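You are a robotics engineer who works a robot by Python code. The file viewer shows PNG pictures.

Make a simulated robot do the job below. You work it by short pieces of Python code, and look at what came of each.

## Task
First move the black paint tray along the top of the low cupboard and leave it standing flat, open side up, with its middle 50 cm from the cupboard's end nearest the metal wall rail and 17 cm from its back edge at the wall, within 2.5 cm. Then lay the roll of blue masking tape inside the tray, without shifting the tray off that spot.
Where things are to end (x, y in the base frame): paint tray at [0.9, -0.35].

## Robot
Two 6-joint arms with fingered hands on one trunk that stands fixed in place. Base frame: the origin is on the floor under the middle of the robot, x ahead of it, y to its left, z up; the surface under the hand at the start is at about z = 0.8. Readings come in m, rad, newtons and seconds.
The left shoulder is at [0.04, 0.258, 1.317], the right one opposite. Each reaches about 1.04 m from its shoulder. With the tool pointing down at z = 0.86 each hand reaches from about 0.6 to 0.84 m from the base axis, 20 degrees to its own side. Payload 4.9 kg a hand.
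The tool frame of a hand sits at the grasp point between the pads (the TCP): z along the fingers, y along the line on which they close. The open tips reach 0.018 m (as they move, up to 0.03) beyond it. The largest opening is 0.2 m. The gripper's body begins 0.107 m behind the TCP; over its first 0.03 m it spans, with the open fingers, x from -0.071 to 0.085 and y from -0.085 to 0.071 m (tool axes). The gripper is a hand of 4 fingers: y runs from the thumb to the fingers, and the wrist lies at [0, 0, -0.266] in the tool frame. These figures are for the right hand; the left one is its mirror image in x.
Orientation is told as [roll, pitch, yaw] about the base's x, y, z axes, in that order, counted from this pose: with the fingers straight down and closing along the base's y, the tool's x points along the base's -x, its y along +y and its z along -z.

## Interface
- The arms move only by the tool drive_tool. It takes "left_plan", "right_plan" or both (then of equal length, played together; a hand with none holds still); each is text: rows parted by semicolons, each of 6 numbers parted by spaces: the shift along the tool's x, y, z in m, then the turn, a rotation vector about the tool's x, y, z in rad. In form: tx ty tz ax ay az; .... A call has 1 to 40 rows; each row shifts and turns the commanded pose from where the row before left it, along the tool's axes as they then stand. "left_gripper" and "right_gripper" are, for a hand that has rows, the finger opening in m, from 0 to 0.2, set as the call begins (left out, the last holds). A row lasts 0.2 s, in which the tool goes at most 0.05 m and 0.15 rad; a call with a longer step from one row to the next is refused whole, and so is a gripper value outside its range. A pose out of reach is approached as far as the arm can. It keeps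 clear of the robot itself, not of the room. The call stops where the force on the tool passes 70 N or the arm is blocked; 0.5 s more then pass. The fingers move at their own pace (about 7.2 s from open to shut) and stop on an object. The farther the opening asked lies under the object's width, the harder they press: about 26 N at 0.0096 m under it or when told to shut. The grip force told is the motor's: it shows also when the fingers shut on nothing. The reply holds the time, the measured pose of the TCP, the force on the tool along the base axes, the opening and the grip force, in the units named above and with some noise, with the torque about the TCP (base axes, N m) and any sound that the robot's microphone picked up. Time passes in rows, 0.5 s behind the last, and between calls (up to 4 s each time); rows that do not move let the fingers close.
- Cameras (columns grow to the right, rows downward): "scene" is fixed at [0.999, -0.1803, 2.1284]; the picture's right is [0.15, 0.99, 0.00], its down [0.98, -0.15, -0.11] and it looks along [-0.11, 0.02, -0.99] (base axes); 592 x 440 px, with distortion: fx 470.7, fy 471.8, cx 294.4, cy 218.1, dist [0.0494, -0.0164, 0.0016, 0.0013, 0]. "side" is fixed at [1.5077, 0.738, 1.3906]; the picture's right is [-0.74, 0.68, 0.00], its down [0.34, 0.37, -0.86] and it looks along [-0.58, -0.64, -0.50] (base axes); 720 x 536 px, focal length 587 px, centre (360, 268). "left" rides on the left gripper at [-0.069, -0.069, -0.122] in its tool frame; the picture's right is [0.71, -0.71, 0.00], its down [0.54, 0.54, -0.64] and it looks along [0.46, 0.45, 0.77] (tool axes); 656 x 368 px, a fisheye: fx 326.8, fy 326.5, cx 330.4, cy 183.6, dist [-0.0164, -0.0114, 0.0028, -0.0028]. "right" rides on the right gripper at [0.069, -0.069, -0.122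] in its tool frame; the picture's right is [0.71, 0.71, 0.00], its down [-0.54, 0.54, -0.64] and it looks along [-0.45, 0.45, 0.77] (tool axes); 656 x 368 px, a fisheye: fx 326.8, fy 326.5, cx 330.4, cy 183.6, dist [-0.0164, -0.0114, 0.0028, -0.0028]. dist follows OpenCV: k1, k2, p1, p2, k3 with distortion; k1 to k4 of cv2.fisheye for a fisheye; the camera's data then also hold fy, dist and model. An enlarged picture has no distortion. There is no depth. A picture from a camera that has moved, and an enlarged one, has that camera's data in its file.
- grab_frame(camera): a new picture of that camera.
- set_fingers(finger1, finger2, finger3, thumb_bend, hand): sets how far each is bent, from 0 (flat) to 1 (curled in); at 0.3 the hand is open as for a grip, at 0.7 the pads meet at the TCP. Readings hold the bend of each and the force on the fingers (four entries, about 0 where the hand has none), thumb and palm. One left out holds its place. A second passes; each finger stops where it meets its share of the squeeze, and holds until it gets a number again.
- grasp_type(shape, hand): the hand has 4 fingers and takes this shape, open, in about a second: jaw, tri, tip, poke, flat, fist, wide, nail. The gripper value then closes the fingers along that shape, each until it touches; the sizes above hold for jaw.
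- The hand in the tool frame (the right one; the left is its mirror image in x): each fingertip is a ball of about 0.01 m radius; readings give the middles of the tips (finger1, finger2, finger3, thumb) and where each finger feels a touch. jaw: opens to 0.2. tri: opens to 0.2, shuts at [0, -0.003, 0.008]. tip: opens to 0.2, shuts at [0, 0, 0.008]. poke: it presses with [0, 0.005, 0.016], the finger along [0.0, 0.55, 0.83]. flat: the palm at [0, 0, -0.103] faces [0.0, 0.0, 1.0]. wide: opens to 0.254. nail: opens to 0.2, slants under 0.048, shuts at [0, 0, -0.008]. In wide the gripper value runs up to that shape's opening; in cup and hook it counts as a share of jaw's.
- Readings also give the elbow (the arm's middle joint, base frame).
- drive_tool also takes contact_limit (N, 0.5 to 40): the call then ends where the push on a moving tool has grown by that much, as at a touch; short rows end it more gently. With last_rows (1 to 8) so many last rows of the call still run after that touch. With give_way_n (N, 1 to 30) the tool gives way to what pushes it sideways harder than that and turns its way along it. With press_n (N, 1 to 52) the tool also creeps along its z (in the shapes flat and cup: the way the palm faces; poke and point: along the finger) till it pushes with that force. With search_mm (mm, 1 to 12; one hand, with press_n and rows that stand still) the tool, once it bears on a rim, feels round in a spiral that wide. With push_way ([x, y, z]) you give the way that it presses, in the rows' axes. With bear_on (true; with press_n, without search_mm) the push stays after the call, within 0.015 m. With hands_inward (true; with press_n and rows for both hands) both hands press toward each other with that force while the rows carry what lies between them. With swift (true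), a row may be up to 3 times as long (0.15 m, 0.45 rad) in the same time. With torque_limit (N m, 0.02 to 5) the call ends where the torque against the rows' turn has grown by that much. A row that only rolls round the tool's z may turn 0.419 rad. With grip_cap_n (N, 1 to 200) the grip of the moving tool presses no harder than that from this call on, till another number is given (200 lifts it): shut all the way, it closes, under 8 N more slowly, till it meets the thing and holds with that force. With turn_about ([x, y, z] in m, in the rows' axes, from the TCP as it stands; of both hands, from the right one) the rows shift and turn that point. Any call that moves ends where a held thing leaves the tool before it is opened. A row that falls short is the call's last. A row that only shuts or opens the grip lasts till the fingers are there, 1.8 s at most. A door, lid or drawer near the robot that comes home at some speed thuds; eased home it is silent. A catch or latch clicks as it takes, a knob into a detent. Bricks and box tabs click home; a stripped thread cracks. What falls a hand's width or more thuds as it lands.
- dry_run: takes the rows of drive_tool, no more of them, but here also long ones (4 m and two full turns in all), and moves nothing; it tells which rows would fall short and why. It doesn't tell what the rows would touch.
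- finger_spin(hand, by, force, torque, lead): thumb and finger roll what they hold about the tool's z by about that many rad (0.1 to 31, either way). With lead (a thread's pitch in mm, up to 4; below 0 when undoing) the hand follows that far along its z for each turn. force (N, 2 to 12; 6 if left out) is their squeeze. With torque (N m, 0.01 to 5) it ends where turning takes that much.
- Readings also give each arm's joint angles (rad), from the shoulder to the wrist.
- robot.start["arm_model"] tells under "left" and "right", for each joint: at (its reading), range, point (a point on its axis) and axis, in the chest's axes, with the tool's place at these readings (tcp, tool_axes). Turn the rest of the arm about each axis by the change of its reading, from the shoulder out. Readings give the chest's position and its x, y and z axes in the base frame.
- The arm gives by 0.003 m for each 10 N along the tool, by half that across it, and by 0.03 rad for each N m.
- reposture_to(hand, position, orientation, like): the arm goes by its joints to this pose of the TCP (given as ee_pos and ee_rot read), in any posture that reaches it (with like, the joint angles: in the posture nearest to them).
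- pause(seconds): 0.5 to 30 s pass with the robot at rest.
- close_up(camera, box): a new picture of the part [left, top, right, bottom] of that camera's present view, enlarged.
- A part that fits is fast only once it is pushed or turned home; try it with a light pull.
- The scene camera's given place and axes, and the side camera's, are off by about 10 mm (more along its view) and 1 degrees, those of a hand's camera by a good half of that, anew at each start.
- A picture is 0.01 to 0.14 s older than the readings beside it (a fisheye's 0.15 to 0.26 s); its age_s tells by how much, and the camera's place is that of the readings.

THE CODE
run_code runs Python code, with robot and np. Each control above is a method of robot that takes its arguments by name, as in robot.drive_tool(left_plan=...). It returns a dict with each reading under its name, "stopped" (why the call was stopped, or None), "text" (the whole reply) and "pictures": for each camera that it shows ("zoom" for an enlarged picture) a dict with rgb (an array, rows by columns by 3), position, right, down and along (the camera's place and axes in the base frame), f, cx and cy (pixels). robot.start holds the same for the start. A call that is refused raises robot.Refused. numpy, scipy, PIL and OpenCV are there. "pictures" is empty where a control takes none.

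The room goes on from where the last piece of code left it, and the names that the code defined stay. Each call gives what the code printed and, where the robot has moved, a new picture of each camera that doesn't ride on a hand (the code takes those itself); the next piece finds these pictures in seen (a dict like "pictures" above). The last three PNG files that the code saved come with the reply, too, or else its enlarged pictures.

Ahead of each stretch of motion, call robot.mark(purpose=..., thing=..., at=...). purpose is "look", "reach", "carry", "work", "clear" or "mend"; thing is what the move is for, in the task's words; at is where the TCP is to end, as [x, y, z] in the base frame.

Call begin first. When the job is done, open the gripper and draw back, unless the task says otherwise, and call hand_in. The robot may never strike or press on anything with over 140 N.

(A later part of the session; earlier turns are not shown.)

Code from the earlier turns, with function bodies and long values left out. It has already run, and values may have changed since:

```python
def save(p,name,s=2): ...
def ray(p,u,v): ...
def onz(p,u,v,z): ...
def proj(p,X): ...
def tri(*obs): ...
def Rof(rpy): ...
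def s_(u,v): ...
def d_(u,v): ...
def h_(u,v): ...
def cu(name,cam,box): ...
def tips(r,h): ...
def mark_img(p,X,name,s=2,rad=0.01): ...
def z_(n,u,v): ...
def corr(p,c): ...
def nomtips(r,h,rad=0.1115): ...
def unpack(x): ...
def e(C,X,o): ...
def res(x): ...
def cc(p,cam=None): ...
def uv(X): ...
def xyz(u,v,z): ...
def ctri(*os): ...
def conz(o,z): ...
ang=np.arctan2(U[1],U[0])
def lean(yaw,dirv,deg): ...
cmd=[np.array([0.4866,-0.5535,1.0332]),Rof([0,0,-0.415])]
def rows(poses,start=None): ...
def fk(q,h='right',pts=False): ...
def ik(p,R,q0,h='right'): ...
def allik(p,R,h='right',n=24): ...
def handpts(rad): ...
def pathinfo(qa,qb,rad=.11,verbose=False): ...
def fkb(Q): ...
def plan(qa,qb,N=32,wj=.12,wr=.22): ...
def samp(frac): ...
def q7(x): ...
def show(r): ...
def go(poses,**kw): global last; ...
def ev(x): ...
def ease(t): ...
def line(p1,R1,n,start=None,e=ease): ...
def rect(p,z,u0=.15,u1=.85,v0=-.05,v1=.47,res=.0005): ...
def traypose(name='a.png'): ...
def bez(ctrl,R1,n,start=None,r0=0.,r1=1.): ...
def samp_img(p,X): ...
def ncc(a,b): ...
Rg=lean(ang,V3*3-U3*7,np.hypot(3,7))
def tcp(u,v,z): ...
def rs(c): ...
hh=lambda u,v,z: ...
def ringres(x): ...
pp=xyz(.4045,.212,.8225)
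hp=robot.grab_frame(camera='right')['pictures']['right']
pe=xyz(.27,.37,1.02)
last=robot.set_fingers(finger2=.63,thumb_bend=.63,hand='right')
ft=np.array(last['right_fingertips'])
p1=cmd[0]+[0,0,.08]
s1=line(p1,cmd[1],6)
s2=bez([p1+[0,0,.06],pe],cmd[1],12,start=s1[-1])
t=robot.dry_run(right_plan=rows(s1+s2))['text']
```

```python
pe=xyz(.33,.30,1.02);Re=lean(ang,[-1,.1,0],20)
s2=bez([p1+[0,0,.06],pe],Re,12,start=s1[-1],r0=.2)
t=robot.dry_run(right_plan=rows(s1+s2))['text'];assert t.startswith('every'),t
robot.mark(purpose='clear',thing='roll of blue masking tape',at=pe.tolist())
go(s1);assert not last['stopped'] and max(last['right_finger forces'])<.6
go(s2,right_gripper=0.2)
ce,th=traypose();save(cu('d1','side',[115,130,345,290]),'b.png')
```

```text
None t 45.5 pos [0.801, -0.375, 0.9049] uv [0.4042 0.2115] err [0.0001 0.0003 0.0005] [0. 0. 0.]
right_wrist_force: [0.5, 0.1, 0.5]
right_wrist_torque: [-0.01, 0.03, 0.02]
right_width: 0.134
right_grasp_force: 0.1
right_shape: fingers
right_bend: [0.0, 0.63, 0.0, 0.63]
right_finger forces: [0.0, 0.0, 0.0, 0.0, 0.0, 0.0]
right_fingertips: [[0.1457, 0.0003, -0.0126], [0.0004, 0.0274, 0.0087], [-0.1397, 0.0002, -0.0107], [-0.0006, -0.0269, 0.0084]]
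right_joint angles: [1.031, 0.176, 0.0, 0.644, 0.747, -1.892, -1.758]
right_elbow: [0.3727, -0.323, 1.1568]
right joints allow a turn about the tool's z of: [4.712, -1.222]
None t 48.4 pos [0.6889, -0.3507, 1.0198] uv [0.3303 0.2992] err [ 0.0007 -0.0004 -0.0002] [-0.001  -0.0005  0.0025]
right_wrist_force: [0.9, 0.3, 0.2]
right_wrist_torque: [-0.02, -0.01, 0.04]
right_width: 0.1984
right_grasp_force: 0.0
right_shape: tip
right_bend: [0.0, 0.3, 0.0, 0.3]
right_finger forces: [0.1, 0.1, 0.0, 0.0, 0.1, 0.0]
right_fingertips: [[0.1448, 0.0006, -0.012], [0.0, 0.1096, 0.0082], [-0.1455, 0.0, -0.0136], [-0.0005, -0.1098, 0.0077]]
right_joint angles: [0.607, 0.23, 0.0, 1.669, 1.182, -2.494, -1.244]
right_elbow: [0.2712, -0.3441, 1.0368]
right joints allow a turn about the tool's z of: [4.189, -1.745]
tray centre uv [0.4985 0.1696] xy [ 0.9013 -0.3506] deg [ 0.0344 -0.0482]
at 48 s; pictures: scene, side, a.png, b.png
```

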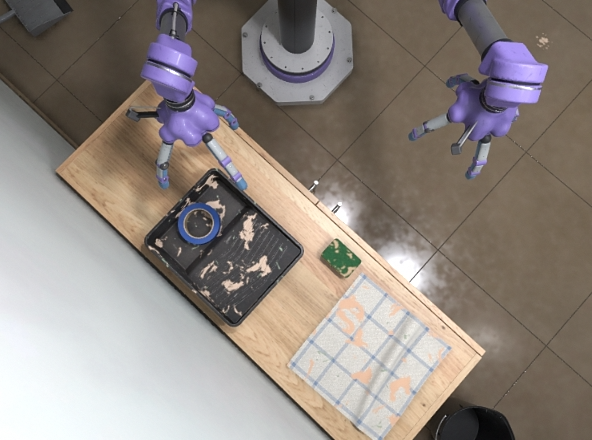

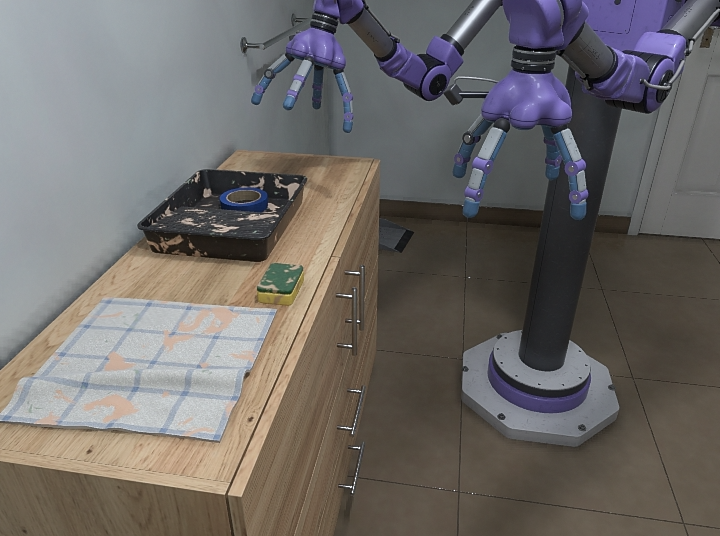

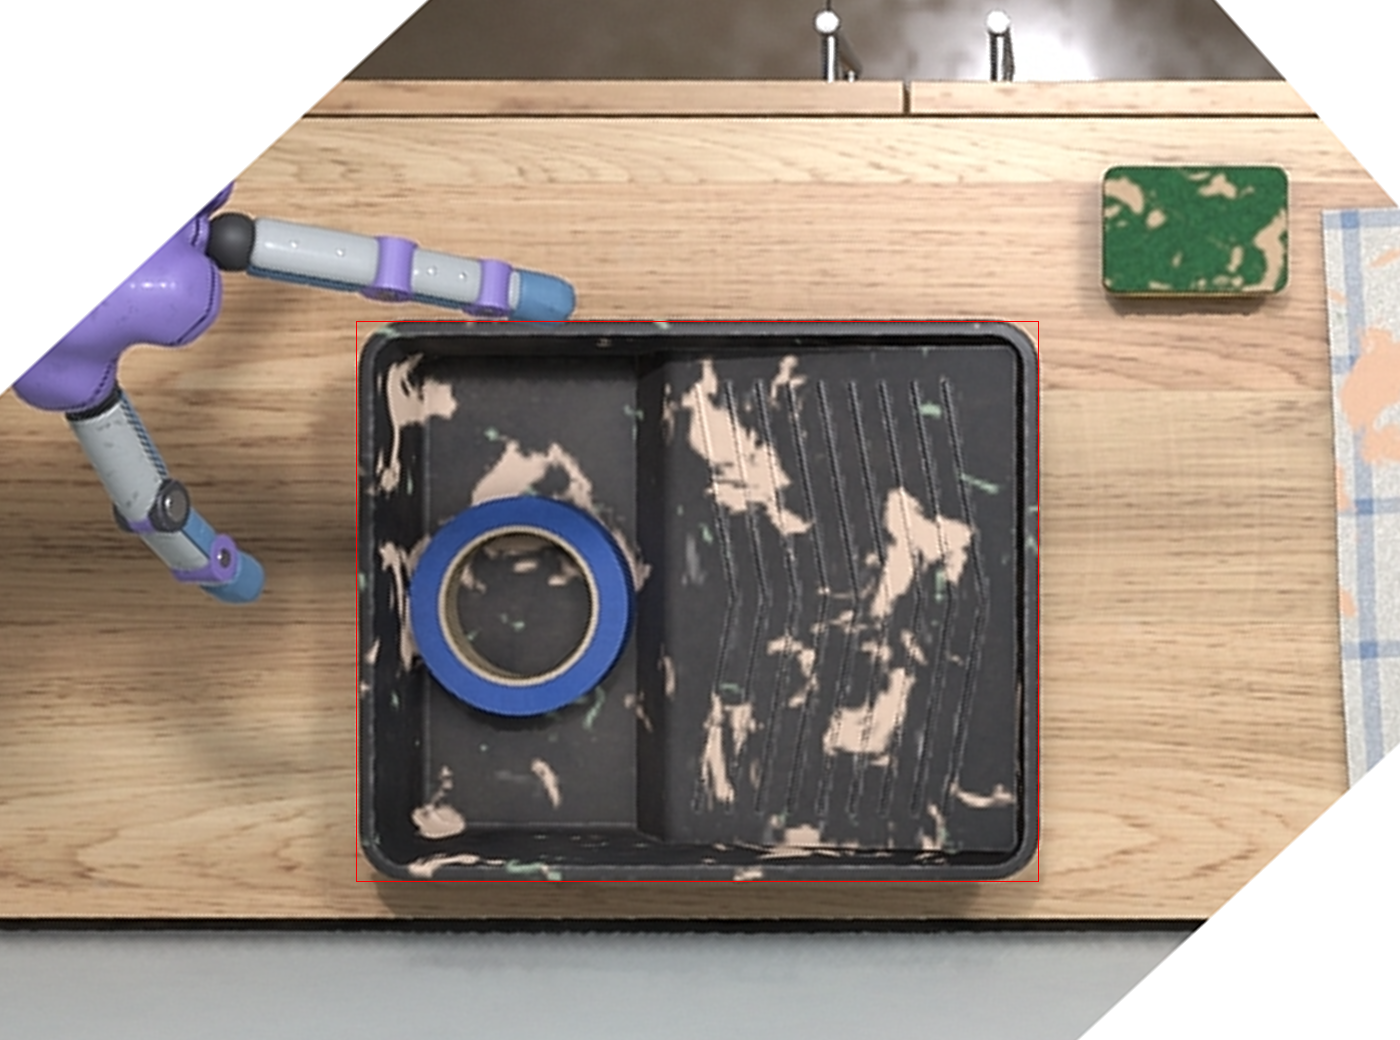

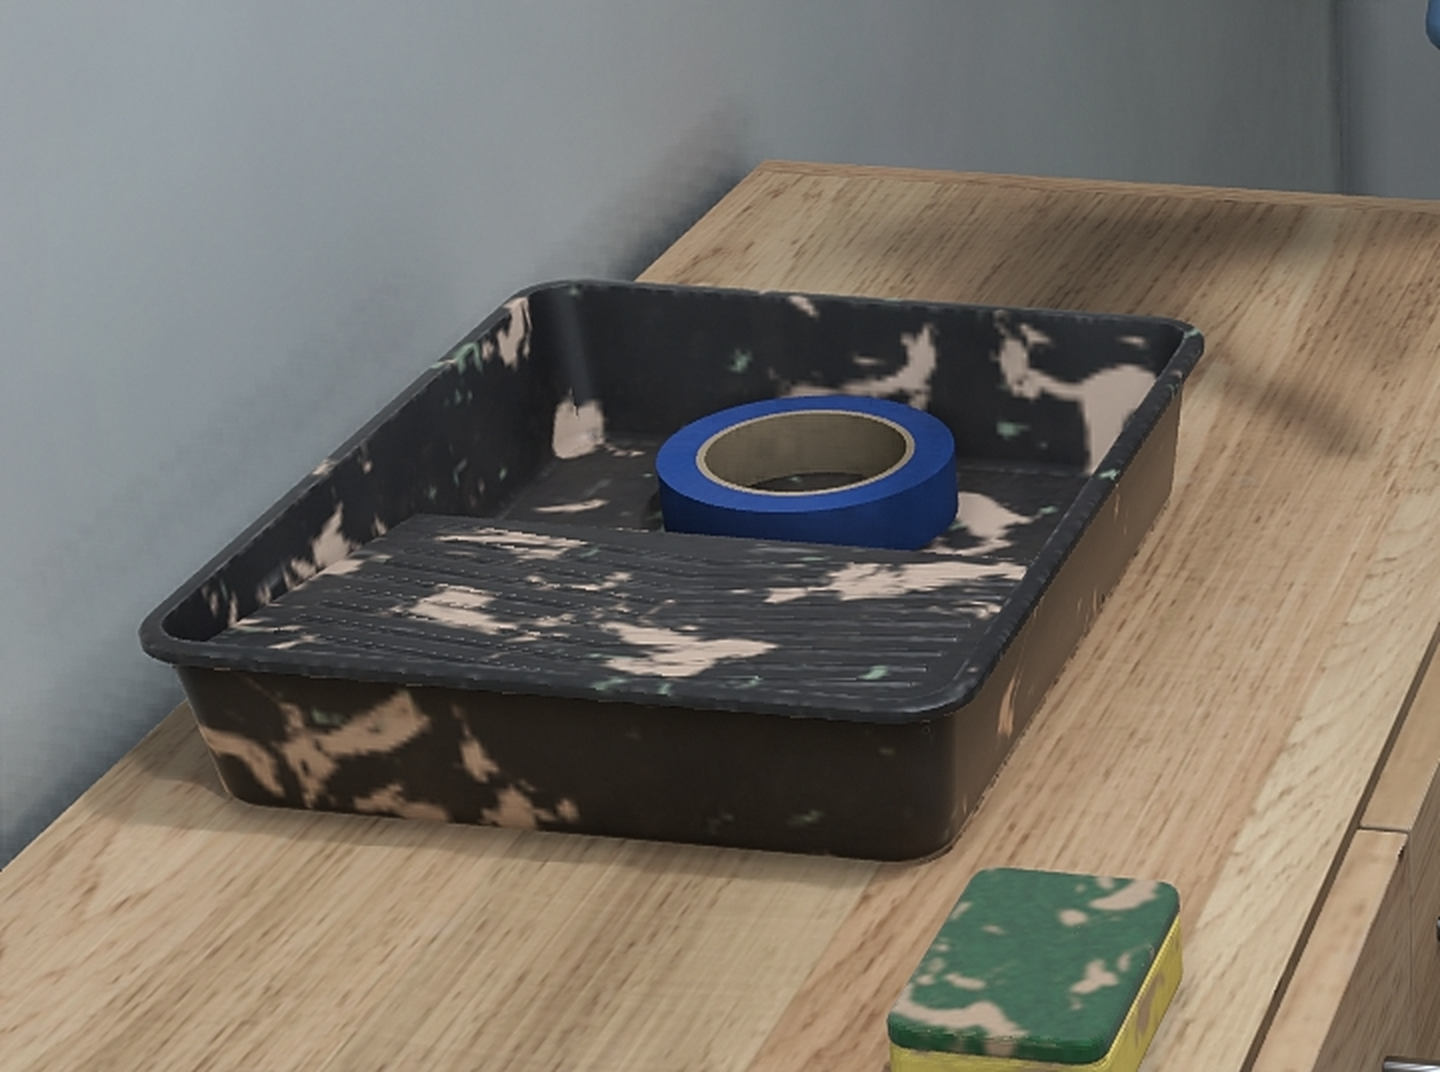

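Request:
hand_in()

```text
Handed in.
```

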